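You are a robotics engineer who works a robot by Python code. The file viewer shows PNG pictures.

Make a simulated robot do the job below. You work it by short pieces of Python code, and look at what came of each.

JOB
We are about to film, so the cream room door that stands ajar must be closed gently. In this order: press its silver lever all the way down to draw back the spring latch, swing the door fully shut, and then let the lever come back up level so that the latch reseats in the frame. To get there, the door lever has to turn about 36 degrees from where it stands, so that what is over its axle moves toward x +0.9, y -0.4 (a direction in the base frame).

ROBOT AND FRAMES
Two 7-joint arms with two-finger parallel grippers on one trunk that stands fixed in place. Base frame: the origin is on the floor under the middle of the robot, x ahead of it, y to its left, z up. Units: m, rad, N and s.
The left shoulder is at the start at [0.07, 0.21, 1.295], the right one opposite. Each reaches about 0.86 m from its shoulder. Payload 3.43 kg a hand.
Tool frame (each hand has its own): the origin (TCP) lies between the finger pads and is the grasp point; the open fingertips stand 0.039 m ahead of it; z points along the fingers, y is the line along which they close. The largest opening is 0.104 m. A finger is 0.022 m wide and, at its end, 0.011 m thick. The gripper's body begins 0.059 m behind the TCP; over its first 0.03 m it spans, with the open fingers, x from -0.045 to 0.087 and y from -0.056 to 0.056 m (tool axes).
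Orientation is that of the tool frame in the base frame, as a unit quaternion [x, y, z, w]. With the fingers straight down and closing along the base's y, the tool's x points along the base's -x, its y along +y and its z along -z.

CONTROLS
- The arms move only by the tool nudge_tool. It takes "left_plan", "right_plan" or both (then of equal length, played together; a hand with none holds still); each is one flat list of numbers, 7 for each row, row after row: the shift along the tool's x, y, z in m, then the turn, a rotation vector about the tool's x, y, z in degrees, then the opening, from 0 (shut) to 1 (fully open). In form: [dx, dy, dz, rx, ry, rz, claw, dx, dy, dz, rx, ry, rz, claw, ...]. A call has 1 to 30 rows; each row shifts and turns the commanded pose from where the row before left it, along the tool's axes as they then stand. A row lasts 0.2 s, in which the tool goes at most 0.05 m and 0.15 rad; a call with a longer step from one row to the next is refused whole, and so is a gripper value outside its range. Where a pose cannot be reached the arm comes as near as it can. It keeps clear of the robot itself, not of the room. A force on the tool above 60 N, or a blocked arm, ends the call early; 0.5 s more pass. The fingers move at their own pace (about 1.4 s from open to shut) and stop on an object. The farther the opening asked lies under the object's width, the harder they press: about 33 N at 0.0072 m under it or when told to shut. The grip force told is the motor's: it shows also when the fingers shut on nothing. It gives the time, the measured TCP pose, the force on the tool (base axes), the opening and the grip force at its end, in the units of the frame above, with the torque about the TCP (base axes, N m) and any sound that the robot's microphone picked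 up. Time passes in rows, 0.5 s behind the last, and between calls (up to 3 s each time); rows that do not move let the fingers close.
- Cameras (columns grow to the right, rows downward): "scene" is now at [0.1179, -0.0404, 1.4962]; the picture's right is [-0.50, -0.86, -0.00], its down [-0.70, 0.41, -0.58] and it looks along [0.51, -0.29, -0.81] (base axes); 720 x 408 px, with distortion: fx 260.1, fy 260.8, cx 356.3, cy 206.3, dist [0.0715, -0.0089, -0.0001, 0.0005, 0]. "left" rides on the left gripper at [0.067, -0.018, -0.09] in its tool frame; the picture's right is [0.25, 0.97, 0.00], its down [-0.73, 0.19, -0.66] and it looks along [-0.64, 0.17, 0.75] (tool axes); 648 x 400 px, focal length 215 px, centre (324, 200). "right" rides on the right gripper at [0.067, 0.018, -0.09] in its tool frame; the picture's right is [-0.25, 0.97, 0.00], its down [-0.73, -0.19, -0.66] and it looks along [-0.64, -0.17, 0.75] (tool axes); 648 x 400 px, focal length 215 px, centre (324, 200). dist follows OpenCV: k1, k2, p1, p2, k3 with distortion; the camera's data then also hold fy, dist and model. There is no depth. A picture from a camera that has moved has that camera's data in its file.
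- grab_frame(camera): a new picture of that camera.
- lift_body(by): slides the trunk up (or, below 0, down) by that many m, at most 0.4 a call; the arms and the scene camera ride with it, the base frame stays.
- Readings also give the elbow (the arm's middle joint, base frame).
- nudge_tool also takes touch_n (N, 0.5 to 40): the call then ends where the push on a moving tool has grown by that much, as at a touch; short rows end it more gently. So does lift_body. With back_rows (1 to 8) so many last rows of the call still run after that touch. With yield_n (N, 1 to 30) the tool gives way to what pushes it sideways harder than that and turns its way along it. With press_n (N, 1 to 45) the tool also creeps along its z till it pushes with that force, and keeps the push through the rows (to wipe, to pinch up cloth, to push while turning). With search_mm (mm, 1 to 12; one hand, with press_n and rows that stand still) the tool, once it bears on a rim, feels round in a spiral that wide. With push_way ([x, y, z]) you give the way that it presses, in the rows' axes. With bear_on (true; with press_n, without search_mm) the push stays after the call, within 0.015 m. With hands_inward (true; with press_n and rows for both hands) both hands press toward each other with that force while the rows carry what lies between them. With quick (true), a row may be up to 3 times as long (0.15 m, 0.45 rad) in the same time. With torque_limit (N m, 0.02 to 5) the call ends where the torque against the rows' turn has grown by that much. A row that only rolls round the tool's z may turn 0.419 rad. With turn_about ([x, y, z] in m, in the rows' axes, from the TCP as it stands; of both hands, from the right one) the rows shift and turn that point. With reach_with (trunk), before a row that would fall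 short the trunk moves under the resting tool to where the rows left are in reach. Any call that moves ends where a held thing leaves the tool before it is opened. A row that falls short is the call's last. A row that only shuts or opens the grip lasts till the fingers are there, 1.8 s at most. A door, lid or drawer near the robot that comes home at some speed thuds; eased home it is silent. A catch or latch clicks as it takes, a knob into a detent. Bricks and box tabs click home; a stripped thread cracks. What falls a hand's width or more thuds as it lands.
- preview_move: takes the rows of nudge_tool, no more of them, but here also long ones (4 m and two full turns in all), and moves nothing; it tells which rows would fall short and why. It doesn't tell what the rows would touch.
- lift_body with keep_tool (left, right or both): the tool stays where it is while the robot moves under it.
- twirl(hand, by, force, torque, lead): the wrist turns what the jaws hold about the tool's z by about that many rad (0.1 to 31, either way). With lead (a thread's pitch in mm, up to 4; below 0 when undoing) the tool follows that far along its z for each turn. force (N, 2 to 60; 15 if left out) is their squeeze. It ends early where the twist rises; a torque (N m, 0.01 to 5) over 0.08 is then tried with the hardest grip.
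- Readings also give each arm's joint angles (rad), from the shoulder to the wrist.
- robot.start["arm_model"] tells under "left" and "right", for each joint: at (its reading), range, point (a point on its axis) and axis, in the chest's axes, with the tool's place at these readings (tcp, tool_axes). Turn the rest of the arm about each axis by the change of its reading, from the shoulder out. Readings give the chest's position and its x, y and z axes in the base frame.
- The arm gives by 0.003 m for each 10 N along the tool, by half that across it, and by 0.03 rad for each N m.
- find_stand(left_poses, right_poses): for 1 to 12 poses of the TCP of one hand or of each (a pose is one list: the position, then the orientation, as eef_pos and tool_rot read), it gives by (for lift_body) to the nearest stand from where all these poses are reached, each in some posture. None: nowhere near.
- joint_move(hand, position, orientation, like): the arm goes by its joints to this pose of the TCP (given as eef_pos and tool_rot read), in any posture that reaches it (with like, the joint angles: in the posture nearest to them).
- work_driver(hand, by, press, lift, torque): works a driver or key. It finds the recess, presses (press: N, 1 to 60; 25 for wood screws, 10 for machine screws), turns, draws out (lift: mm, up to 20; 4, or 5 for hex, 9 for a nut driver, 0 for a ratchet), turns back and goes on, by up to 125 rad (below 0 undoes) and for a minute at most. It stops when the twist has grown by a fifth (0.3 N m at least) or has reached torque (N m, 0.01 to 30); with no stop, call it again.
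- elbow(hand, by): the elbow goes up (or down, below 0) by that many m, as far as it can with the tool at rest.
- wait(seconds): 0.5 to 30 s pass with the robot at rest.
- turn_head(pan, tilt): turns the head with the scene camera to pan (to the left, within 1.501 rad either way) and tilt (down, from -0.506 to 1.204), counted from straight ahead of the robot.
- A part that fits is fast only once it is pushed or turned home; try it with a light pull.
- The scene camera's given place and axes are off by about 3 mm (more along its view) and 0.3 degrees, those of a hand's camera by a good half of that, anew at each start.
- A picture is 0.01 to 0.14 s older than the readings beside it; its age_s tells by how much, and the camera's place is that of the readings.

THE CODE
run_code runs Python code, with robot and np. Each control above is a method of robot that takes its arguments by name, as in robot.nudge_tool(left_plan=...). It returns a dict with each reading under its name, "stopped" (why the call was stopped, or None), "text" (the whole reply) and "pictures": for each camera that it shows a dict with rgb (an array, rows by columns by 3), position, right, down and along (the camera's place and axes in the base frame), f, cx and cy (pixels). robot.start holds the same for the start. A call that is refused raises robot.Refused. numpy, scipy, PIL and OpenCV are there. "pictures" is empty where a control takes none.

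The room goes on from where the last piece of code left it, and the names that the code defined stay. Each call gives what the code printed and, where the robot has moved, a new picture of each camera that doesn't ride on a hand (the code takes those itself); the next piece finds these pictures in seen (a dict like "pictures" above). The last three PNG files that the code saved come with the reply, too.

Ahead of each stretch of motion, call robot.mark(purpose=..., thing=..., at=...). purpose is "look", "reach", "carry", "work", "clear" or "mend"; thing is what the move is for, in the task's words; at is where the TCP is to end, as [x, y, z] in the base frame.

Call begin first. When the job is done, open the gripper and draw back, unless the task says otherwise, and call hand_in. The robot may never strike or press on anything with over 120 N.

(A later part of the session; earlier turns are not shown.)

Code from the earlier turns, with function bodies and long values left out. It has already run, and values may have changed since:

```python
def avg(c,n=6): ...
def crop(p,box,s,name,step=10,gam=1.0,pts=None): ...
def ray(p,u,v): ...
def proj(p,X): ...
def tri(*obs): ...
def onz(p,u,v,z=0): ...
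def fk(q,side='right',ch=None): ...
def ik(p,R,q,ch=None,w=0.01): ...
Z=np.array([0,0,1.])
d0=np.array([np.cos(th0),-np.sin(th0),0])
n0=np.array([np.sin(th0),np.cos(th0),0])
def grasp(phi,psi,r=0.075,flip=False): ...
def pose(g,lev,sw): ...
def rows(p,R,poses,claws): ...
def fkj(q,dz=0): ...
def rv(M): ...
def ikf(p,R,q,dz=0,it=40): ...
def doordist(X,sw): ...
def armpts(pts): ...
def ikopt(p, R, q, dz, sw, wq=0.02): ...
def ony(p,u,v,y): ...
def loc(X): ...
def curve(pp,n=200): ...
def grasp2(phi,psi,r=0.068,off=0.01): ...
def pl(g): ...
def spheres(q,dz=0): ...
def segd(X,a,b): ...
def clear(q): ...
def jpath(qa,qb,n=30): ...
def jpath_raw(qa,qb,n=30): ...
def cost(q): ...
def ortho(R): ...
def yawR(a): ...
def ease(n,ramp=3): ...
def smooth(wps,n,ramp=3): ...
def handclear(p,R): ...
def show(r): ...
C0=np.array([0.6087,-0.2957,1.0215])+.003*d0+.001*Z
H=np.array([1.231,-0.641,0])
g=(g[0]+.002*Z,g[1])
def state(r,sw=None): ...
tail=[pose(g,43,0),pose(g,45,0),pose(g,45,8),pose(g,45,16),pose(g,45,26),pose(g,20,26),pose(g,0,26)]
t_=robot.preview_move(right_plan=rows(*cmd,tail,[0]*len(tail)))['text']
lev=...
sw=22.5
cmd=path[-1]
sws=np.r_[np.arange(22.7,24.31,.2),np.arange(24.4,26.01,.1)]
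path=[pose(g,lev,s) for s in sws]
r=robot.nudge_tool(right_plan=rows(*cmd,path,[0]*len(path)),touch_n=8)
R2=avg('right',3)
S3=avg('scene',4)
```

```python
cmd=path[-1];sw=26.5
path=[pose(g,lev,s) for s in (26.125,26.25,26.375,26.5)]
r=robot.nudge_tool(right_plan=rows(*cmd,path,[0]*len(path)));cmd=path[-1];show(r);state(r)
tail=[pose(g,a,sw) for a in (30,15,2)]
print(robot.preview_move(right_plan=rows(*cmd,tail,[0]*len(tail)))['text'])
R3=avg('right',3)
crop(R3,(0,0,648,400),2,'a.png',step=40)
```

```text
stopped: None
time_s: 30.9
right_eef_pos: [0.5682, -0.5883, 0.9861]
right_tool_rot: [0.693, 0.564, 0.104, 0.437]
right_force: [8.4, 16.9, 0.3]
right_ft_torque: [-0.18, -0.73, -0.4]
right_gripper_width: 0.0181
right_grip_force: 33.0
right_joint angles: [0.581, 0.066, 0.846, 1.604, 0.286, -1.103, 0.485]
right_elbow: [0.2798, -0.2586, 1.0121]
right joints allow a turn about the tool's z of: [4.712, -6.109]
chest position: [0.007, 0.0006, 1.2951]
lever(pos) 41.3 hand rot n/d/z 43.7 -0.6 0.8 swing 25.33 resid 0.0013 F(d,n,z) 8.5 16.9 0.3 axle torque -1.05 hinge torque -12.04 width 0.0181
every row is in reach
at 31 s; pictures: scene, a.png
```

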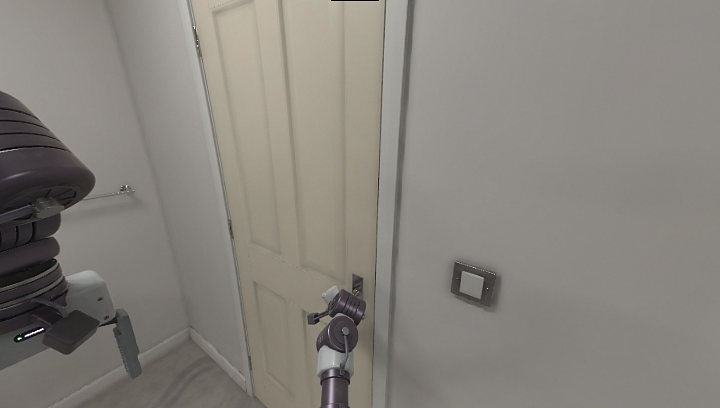

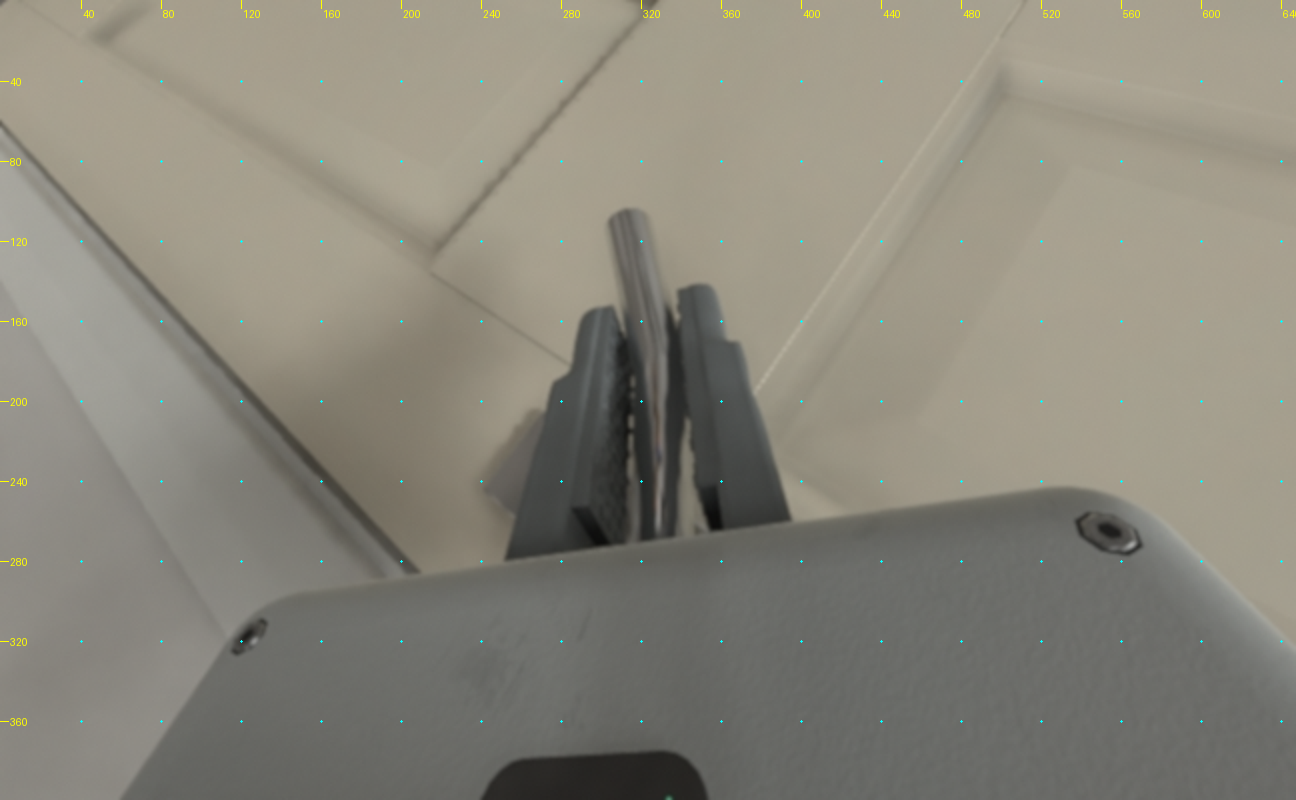

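```python
robot.mark(purpose="work",thing="silver lever: let it come back up level so the latch reseats",at=[float(x) for x in pose(g,2.5,25.33)[0]])
path=[pose(g,lev+(2.5-lev)*u,26.5-.3*u) for u in ease(16,3)];lev=2.5;sw=26.2
r=robot.nudge_tool(right_plan=rows(*cmd,path,[0]*len(path)));cmd=path[-1];show(r);state(r)
R3=avg('right',3);S3=avg('scene',4)
crop(R3,(0,0,648,400),2,'a.png',step=40)
crop(S3,(270,200,450,400),6,'b.png',gam=.8)
```

```text
stopped: None
time_s: 34.4
right_eef_pos: [0.5791, -0.5885, 1.0234]
right_tool_rot: [0.616, 0.377, 0.346, 0.599]
right_force: [-0.7, 13.8, 0.2]
right_ft_torque: [0.0, 0.11, -0.12]
right_gripper_width: 0.0174
right_grip_force: 32.7
right_joint angles: [0.787, -0.04, 1.606, 1.496, -0.857, -0.635, 0.972]
right_elbow: [0.3227, -0.2252, 1.0388]
right joints allow a turn about the tool's z of: [2.967, -5.585]
chest position: [0.0063, -0.0, 1.2958]
heard: thud
lever(pos) 1.0 hand rot n/d/z 2.9 -0.1 1.1 swing 25.37 resid 0.0034 F(d,n,z) -0.6 13.8 0.2 axle torque 0.10 hinge torque -9.08 width 0.0174
at 34 s; pictures: scene, a.png, b.png
```

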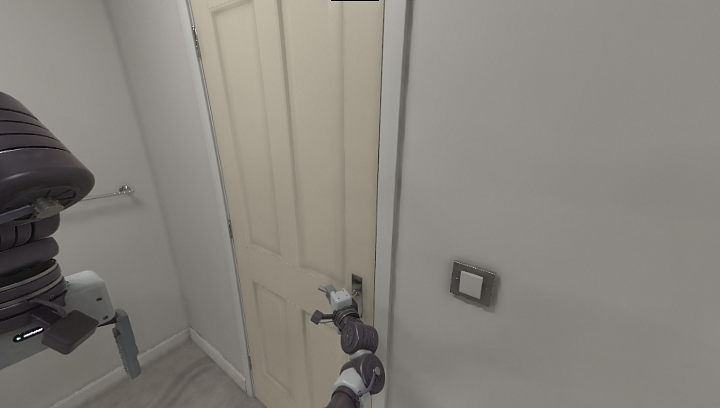

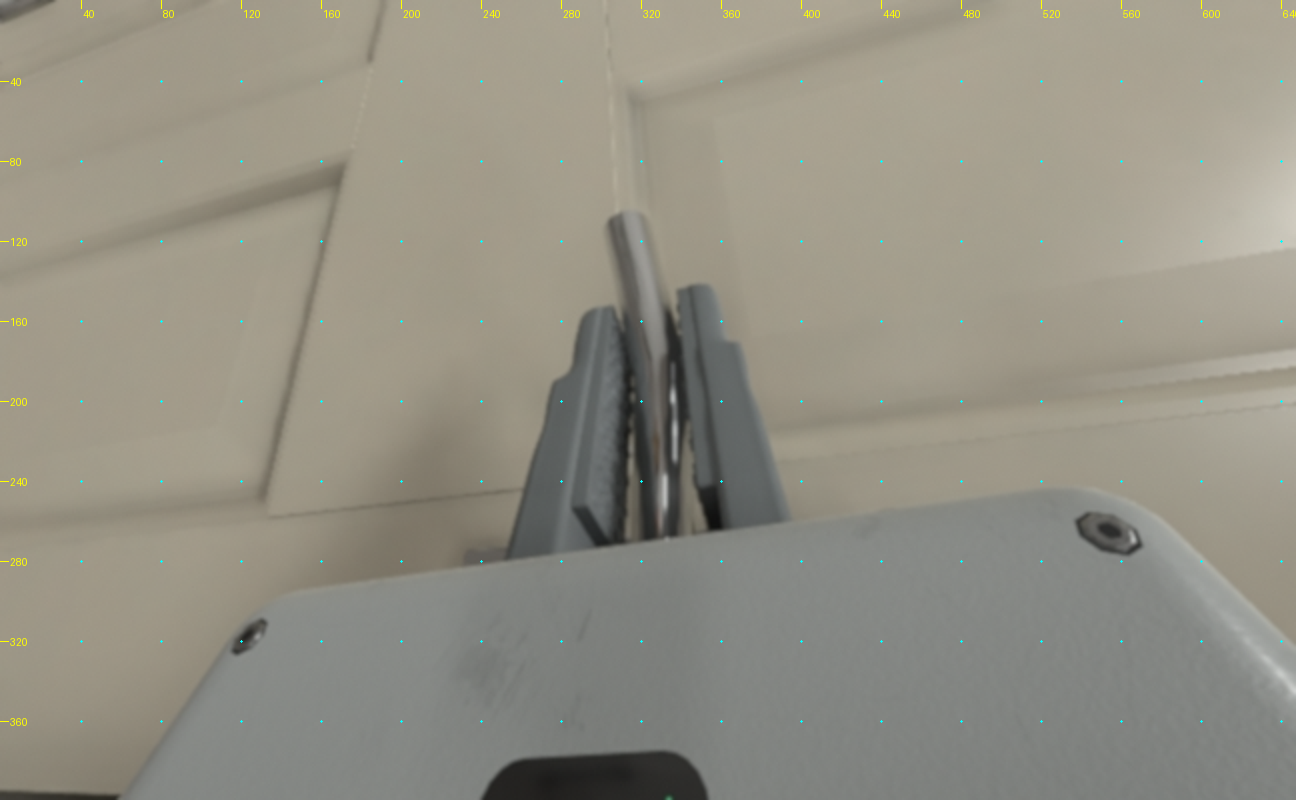

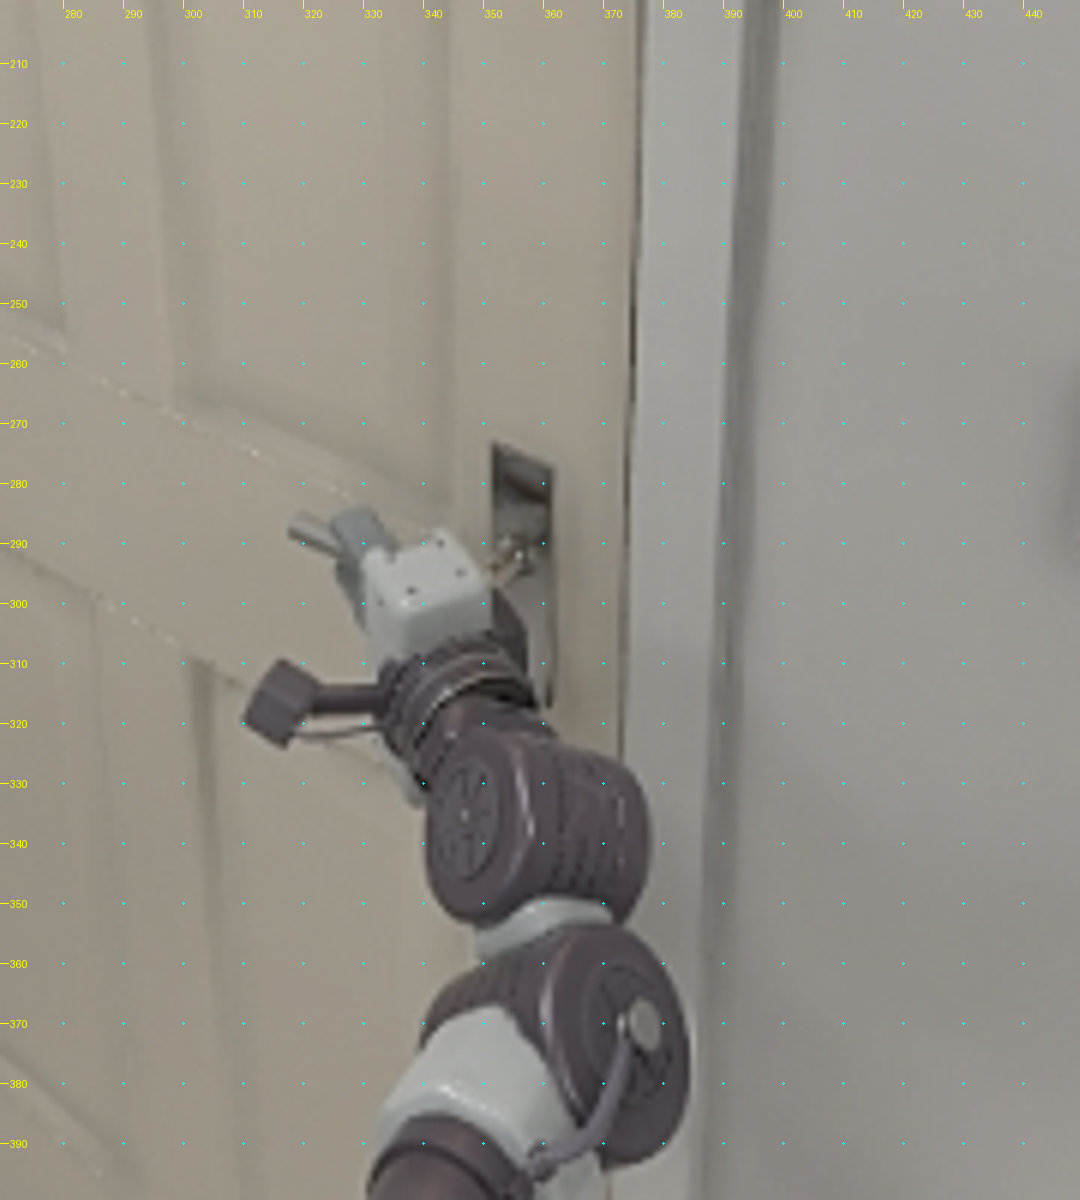

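```python
robot.mark(purpose="work",thing="cream door: light pull to check that the latch holds",at=[float(x) for x in pose(g,2.5,25.33)[0]])
path=[pose(g,lev,s) for s in np.linspace(26.2,24.7,7)[1:]];sw=24.7
r=robot.nudge_tool(right_plan=rows(*cmd,path,[0]*len(path)));cmd=path[-1];show(r);state(r)
```

```text
stopped: None
time_s: 35.8
right_eef_pos: [0.579, -0.5864, 1.0226]
right_tool_rot: [0.624, 0.364, 0.336, 0.604]
right_force: [4.8, -13.5, -0.3]
right_ft_torque: [0.17, 0.18, 0.05]
right_gripper_width: 0.0174
right_grip_force: 32.9
right_joint angles: [0.799, -0.089, 1.597, 1.545, -0.805, -0.621, 0.946]
right_elbow: [0.3255, -0.2092, 1.0469]
right joints allow a turn about the tool's z of: [2.793, -5.585]
chest position: [0.0062, -0.0059, 1.2944]
lever(pos) 1.9 hand rot n/d/z 2.8 0.3 -0.8 swing 25.19 resid 0.0037 F(d,n,z) 4.8 -13.5 -0.3 axle torque 0.20 hinge torque 8.59 width 0.0174
at 36 s; pictures: scene
```

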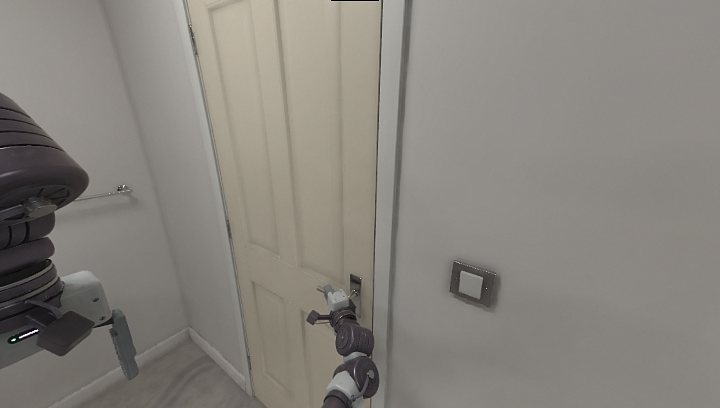

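```python
neu=[pose(g,lev,s) for s in (25.0,25.3,25.55)]
e=neu[-1];end=(e[0]+np.array([-0.05,0.13,0]),yawR(8)@e[1])
out=smooth([e,(e[0]+np.array([-0.028,0.06,0]),yawR(3)@e[1]),end],9,2)
t_=robot.preview_move(right_plan=rows(*cmd,neu+out,[0]*3+[.6]*9))['text'];print(t_)
if t_.startswith('every'):
    robot.mark(purpose="clear",thing="silver lever of the shut door",at=[float(x) for x in end[0]])
    plan=rows(*cmd,neu,[0]*3)+[0,0,0,0,0,0,.45]+rows(*e,out,list(np.linspace(.5,1,9)))
    r=robot.nudge_tool(right_plan=plan);cmd=out[-1];show(r)
R3=avg('right',3);S3=avg('scene',4)
lv=[H+yawR(25.3)@(x-H) for x in (C0,C0+.059*d0+.003*Z,C0+.113*d0-.005*n0-.0025*Z)]
crop(R3,(0,0,648,400),2,'a.png',step=40,pts=[proj(R3,x) for x in lv])
crop(S3,(270,200,510,400),5,'b.png',gam=.8)
```

```text
every row is in reach
stopped: None
time_s: 41.1
right_eef_pos: [0.5282, -0.4591, 1.0233]
right_tool_rot: [0.592, 0.412, 0.382, 0.578]
right_force: [-0.5, 0.6, 0.6]
right_ft_torque: [-0.02, 0.03, -0.01]
right_gripper_width: 0.1039
right_grip_force: 0.0
right_joint angles: [0.798, -0.302, 1.834, 1.897, -1.333, -0.693, 1.243]
right_elbow: [0.3153, -0.1327, 1.0453]
right joints allow a turn about the tool's z of: [1.745, -0.349]
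chest position: [0.0052, -0.0013, 1.294]
at 41 s; pictures: scene, a.png, b.png
```

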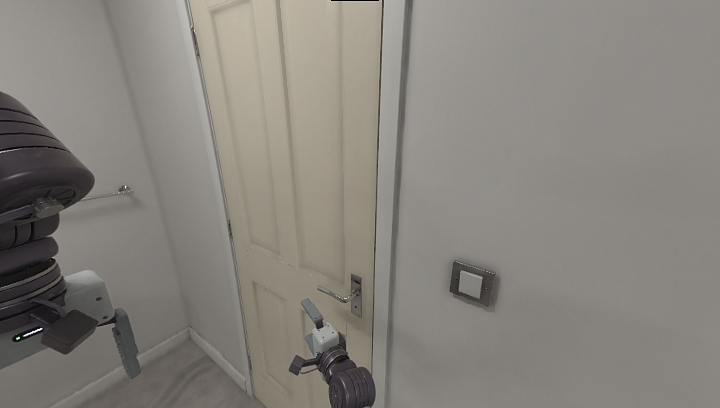

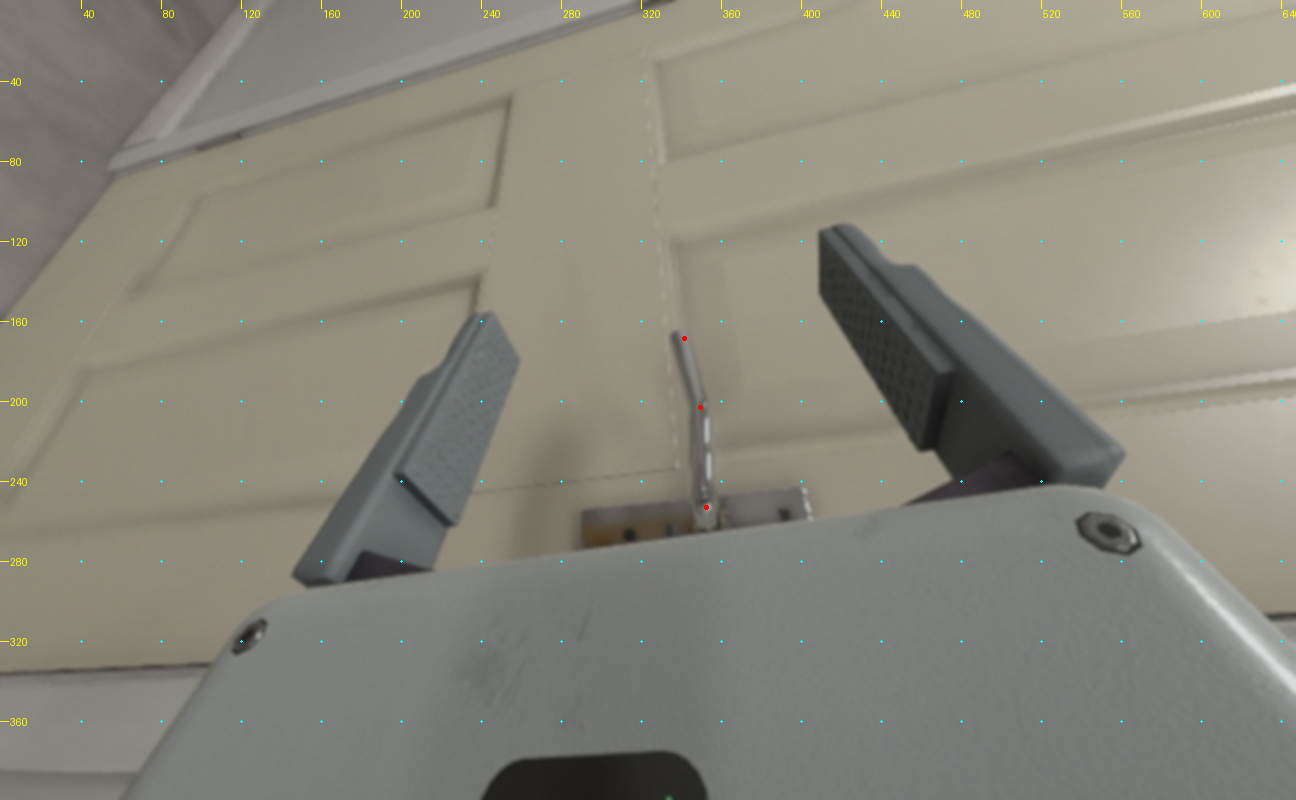

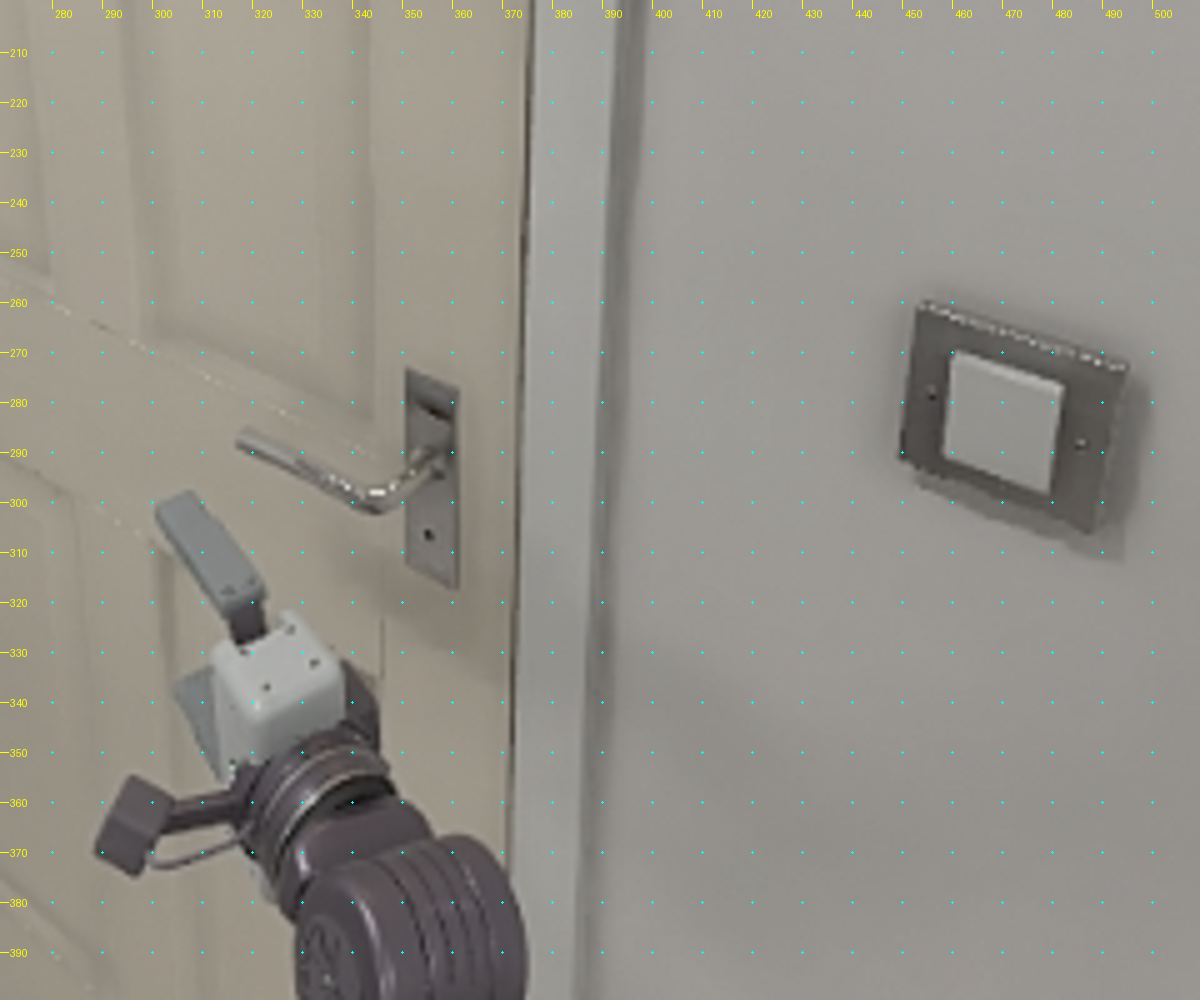

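Request:
hand_in()

```text
Handed in.
```

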